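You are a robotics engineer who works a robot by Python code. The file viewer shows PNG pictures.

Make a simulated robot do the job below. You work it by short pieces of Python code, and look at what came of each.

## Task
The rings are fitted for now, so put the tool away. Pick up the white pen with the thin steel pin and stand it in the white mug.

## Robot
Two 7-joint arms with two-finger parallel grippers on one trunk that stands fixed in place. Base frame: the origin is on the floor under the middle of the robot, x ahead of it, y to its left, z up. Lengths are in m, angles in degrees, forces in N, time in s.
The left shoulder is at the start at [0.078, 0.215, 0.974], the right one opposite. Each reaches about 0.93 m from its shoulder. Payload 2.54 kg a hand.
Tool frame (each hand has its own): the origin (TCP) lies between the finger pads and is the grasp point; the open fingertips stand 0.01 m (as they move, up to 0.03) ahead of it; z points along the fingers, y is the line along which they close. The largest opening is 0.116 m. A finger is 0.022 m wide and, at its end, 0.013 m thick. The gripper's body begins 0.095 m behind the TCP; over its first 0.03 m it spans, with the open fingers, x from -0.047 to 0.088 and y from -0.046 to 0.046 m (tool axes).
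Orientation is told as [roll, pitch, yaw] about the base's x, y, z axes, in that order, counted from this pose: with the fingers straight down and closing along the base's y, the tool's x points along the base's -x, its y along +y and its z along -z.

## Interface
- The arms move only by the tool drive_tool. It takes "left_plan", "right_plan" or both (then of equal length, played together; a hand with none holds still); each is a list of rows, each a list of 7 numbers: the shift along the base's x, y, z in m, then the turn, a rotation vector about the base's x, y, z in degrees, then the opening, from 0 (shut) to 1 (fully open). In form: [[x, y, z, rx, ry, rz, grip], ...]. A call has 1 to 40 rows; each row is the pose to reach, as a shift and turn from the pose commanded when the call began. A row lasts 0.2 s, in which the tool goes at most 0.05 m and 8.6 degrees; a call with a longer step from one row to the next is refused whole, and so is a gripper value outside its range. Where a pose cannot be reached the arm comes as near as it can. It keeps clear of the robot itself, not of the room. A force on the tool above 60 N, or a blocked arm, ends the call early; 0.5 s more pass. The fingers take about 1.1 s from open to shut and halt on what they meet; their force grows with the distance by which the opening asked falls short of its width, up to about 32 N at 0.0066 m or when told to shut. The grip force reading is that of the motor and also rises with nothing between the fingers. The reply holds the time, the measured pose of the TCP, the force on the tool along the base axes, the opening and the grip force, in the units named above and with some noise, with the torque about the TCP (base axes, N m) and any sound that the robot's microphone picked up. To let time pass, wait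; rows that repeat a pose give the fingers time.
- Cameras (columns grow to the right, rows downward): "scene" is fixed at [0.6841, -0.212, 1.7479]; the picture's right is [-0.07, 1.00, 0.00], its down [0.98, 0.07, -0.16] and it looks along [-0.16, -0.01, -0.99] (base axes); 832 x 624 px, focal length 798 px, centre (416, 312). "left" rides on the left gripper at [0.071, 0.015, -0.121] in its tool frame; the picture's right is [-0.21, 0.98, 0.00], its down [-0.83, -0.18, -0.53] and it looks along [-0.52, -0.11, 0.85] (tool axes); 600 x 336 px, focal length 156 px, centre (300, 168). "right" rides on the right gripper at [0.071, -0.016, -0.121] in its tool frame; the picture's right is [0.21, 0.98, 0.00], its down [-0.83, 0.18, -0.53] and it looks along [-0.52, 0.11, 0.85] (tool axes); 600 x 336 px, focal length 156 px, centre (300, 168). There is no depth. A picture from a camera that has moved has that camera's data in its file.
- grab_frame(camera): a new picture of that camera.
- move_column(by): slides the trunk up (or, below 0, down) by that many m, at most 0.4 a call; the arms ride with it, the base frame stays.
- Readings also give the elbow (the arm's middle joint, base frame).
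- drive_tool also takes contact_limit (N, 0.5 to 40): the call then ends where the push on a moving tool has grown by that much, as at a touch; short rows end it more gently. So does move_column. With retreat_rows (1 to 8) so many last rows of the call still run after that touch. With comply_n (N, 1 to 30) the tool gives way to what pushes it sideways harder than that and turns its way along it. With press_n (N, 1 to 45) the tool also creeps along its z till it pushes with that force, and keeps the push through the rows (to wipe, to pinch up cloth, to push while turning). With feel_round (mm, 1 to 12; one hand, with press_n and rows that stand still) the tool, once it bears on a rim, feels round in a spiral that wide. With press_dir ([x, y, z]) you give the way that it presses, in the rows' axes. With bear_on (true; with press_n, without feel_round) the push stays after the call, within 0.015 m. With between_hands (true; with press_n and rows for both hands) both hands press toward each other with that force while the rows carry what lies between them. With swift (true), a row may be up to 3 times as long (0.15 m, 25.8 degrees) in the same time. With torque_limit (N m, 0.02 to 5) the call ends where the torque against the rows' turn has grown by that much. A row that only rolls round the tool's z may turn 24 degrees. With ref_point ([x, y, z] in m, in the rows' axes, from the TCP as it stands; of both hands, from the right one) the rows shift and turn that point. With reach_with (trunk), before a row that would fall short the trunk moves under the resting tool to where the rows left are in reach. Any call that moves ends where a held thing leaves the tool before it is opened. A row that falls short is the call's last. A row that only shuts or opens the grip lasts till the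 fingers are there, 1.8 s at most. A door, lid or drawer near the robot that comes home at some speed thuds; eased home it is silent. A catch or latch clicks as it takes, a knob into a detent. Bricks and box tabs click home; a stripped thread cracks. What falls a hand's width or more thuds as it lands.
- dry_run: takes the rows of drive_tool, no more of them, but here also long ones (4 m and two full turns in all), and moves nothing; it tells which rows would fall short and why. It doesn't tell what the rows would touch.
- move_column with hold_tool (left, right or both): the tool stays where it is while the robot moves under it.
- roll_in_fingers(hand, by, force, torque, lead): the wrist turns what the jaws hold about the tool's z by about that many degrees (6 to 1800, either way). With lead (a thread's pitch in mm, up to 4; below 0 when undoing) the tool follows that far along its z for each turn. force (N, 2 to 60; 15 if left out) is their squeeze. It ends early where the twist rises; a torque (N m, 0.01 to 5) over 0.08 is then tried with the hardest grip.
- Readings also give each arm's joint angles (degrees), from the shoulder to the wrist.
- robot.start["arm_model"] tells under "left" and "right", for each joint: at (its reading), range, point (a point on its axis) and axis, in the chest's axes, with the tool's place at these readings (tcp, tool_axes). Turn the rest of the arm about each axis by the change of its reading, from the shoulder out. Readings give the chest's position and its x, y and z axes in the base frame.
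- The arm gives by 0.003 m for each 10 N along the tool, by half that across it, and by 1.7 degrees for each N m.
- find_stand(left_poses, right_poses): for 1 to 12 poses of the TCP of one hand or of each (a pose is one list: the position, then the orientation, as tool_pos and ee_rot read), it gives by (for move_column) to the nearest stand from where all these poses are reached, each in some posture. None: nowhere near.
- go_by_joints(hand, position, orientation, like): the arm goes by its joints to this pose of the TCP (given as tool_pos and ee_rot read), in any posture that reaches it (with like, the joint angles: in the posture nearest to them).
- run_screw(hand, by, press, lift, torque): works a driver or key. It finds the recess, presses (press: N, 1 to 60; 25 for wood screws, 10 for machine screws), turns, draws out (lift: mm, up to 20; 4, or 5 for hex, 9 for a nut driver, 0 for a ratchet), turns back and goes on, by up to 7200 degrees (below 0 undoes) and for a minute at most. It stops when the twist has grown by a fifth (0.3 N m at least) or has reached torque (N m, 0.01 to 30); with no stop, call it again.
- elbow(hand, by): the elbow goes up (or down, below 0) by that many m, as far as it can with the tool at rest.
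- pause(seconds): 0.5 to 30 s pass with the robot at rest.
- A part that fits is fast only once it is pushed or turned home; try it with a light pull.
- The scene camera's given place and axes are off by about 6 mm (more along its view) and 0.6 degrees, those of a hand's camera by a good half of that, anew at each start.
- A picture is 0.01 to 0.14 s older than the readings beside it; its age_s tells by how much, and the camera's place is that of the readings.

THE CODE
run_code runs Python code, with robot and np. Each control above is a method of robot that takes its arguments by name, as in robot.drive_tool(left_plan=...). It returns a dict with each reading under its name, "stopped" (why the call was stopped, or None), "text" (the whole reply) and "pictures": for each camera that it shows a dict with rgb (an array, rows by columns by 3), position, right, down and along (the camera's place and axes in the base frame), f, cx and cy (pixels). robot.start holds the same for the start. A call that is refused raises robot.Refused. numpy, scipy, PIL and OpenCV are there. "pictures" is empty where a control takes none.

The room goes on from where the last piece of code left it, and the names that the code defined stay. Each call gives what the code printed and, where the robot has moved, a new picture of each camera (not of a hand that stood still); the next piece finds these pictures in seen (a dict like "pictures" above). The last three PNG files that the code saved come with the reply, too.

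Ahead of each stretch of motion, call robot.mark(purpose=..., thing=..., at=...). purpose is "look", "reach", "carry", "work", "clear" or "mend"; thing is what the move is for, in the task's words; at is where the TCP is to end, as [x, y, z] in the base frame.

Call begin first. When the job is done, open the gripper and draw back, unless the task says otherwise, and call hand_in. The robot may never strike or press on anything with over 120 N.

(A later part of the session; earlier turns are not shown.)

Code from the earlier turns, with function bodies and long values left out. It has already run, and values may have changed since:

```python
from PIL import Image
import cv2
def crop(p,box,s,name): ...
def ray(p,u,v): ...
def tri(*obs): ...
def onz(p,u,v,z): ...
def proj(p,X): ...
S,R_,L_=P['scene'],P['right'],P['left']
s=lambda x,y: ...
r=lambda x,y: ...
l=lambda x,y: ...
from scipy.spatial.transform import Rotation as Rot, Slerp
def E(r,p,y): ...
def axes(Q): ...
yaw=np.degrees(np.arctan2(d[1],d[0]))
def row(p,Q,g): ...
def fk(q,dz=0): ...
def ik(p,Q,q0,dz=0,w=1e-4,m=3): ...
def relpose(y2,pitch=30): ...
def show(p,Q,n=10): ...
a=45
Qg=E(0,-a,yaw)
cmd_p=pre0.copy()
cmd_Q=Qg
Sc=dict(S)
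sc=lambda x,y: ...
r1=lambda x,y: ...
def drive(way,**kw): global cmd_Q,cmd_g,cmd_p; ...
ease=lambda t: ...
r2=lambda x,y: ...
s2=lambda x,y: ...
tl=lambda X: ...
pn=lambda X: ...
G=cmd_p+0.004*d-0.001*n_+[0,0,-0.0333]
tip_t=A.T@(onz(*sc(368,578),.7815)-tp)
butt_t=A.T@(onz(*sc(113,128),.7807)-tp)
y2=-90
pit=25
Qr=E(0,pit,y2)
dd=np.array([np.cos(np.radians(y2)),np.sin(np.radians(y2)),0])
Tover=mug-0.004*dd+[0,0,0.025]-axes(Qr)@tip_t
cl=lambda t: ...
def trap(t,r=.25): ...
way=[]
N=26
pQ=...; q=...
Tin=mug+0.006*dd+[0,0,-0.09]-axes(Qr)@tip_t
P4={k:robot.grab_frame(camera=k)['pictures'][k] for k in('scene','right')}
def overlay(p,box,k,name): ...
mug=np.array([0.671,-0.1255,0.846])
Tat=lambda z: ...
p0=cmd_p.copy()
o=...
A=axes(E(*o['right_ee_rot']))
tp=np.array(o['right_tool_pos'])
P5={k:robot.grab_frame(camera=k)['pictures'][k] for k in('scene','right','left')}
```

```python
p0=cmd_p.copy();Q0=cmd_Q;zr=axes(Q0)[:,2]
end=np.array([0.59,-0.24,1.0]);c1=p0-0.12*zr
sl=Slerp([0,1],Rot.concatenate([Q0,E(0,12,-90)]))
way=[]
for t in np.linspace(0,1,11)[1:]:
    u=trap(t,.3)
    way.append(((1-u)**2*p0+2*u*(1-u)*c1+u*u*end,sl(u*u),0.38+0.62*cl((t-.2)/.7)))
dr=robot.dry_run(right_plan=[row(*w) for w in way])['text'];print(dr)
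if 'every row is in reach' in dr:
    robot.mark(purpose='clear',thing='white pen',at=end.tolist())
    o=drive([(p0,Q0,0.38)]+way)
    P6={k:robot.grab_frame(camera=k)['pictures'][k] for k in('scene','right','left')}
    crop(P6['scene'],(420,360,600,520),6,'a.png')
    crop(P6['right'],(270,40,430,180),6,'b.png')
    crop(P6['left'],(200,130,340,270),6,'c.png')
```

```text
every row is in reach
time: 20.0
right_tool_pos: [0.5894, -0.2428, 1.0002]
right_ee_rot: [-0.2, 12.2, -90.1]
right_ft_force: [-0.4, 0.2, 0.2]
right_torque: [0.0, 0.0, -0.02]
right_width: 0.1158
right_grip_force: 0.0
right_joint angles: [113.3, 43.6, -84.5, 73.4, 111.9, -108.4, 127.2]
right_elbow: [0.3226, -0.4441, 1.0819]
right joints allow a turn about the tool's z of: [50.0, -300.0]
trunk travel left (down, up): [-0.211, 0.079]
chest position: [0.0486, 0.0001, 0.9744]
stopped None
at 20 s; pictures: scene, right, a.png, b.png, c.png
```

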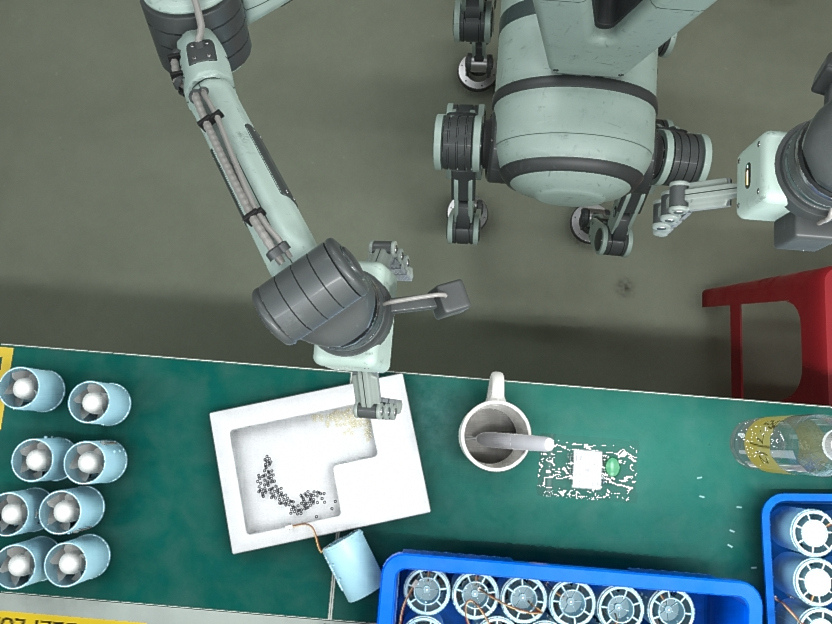

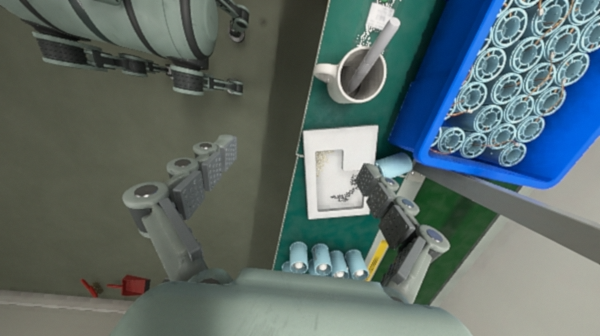

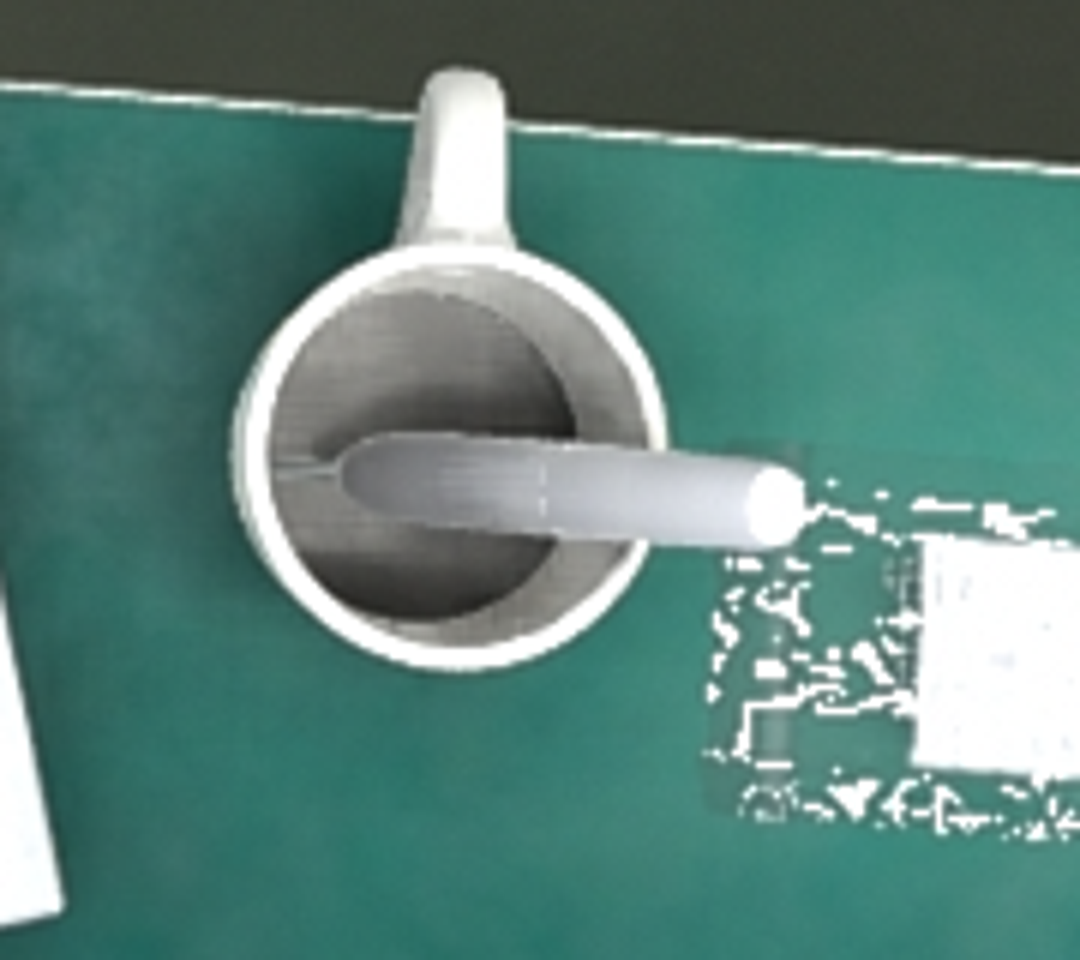

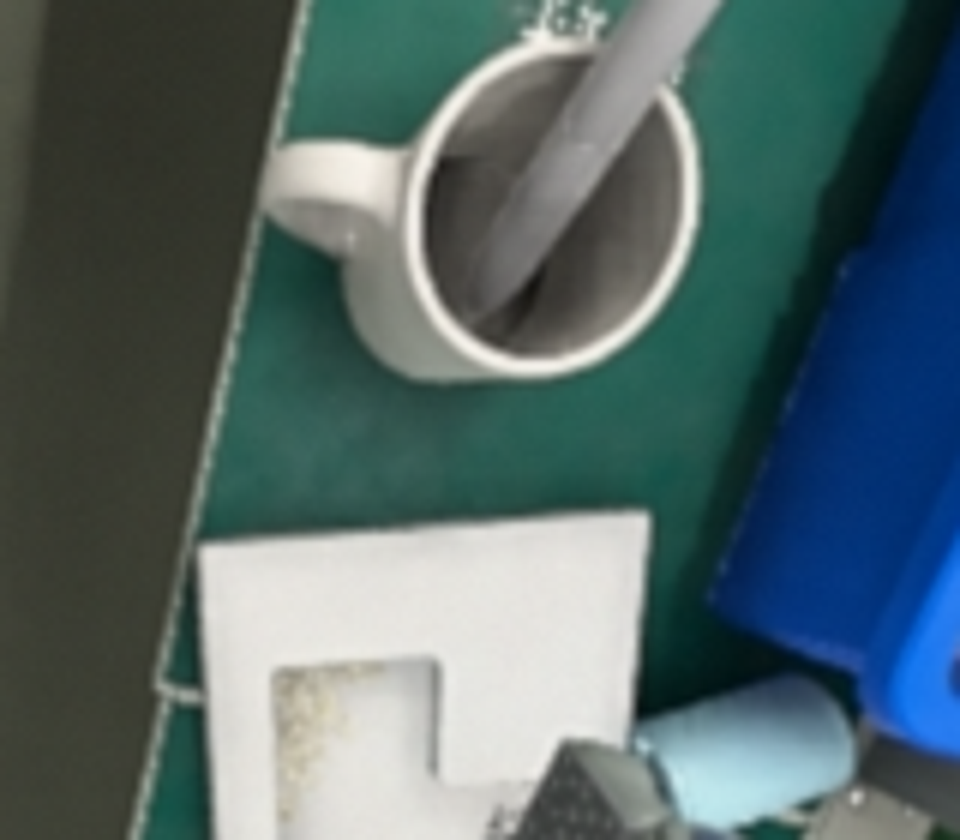

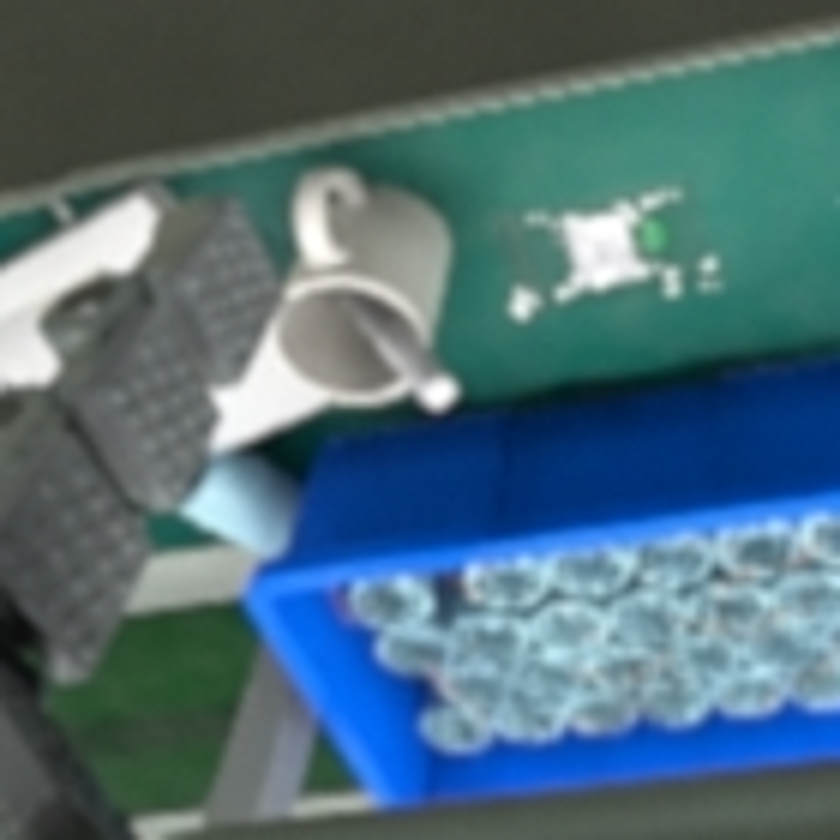

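```python
import time;time.sleep(2)
P7={k:robot.grab_frame(camera=k)['pictures'][k] for k in('scene','right')}
b=tri((Sc,420+776/6,360+506/6),(P7['right'],395,22))[0];t_=onz(Sc,420+268/6,360+465/6,0.758)
print(b,t_,np.linalg.norm(b-t_),np.degrees(np.arccos((b-t_)[2]/np.linalg.norm(b-t_))))
df=lambda a,b:np.clip(np.abs(a['rgb'].astype(int)-b['rgb'].astype(int))*3,0,255).astype('u1')[330:]
Image.fromarray(np.vstack([df(P7['scene'],P6['scene']),df(P7['scene'],S),P7['scene']['rgb'][330:]])).save('a.png')
```

```text
[ 0.676  -0.074   0.8993] [ 0.67576865 -0.15696313  0.758     ] 0.1638554985296683 30.419071383438837
at 20 s; pictures: a.png
```

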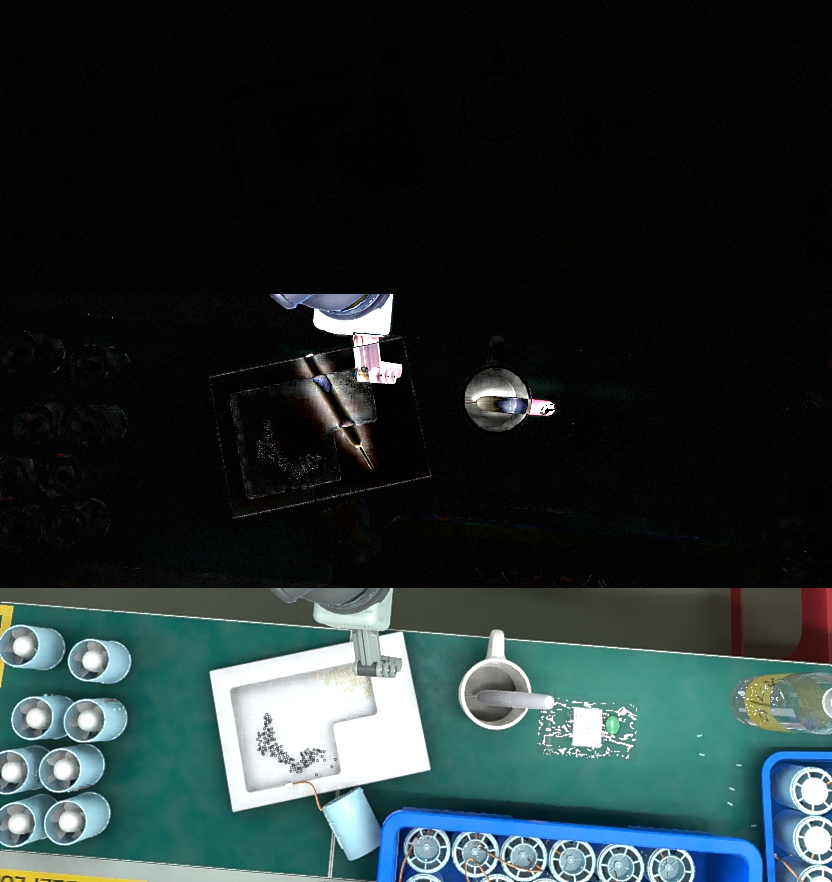

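Request:
hand_in()

```text
Handed in.
```

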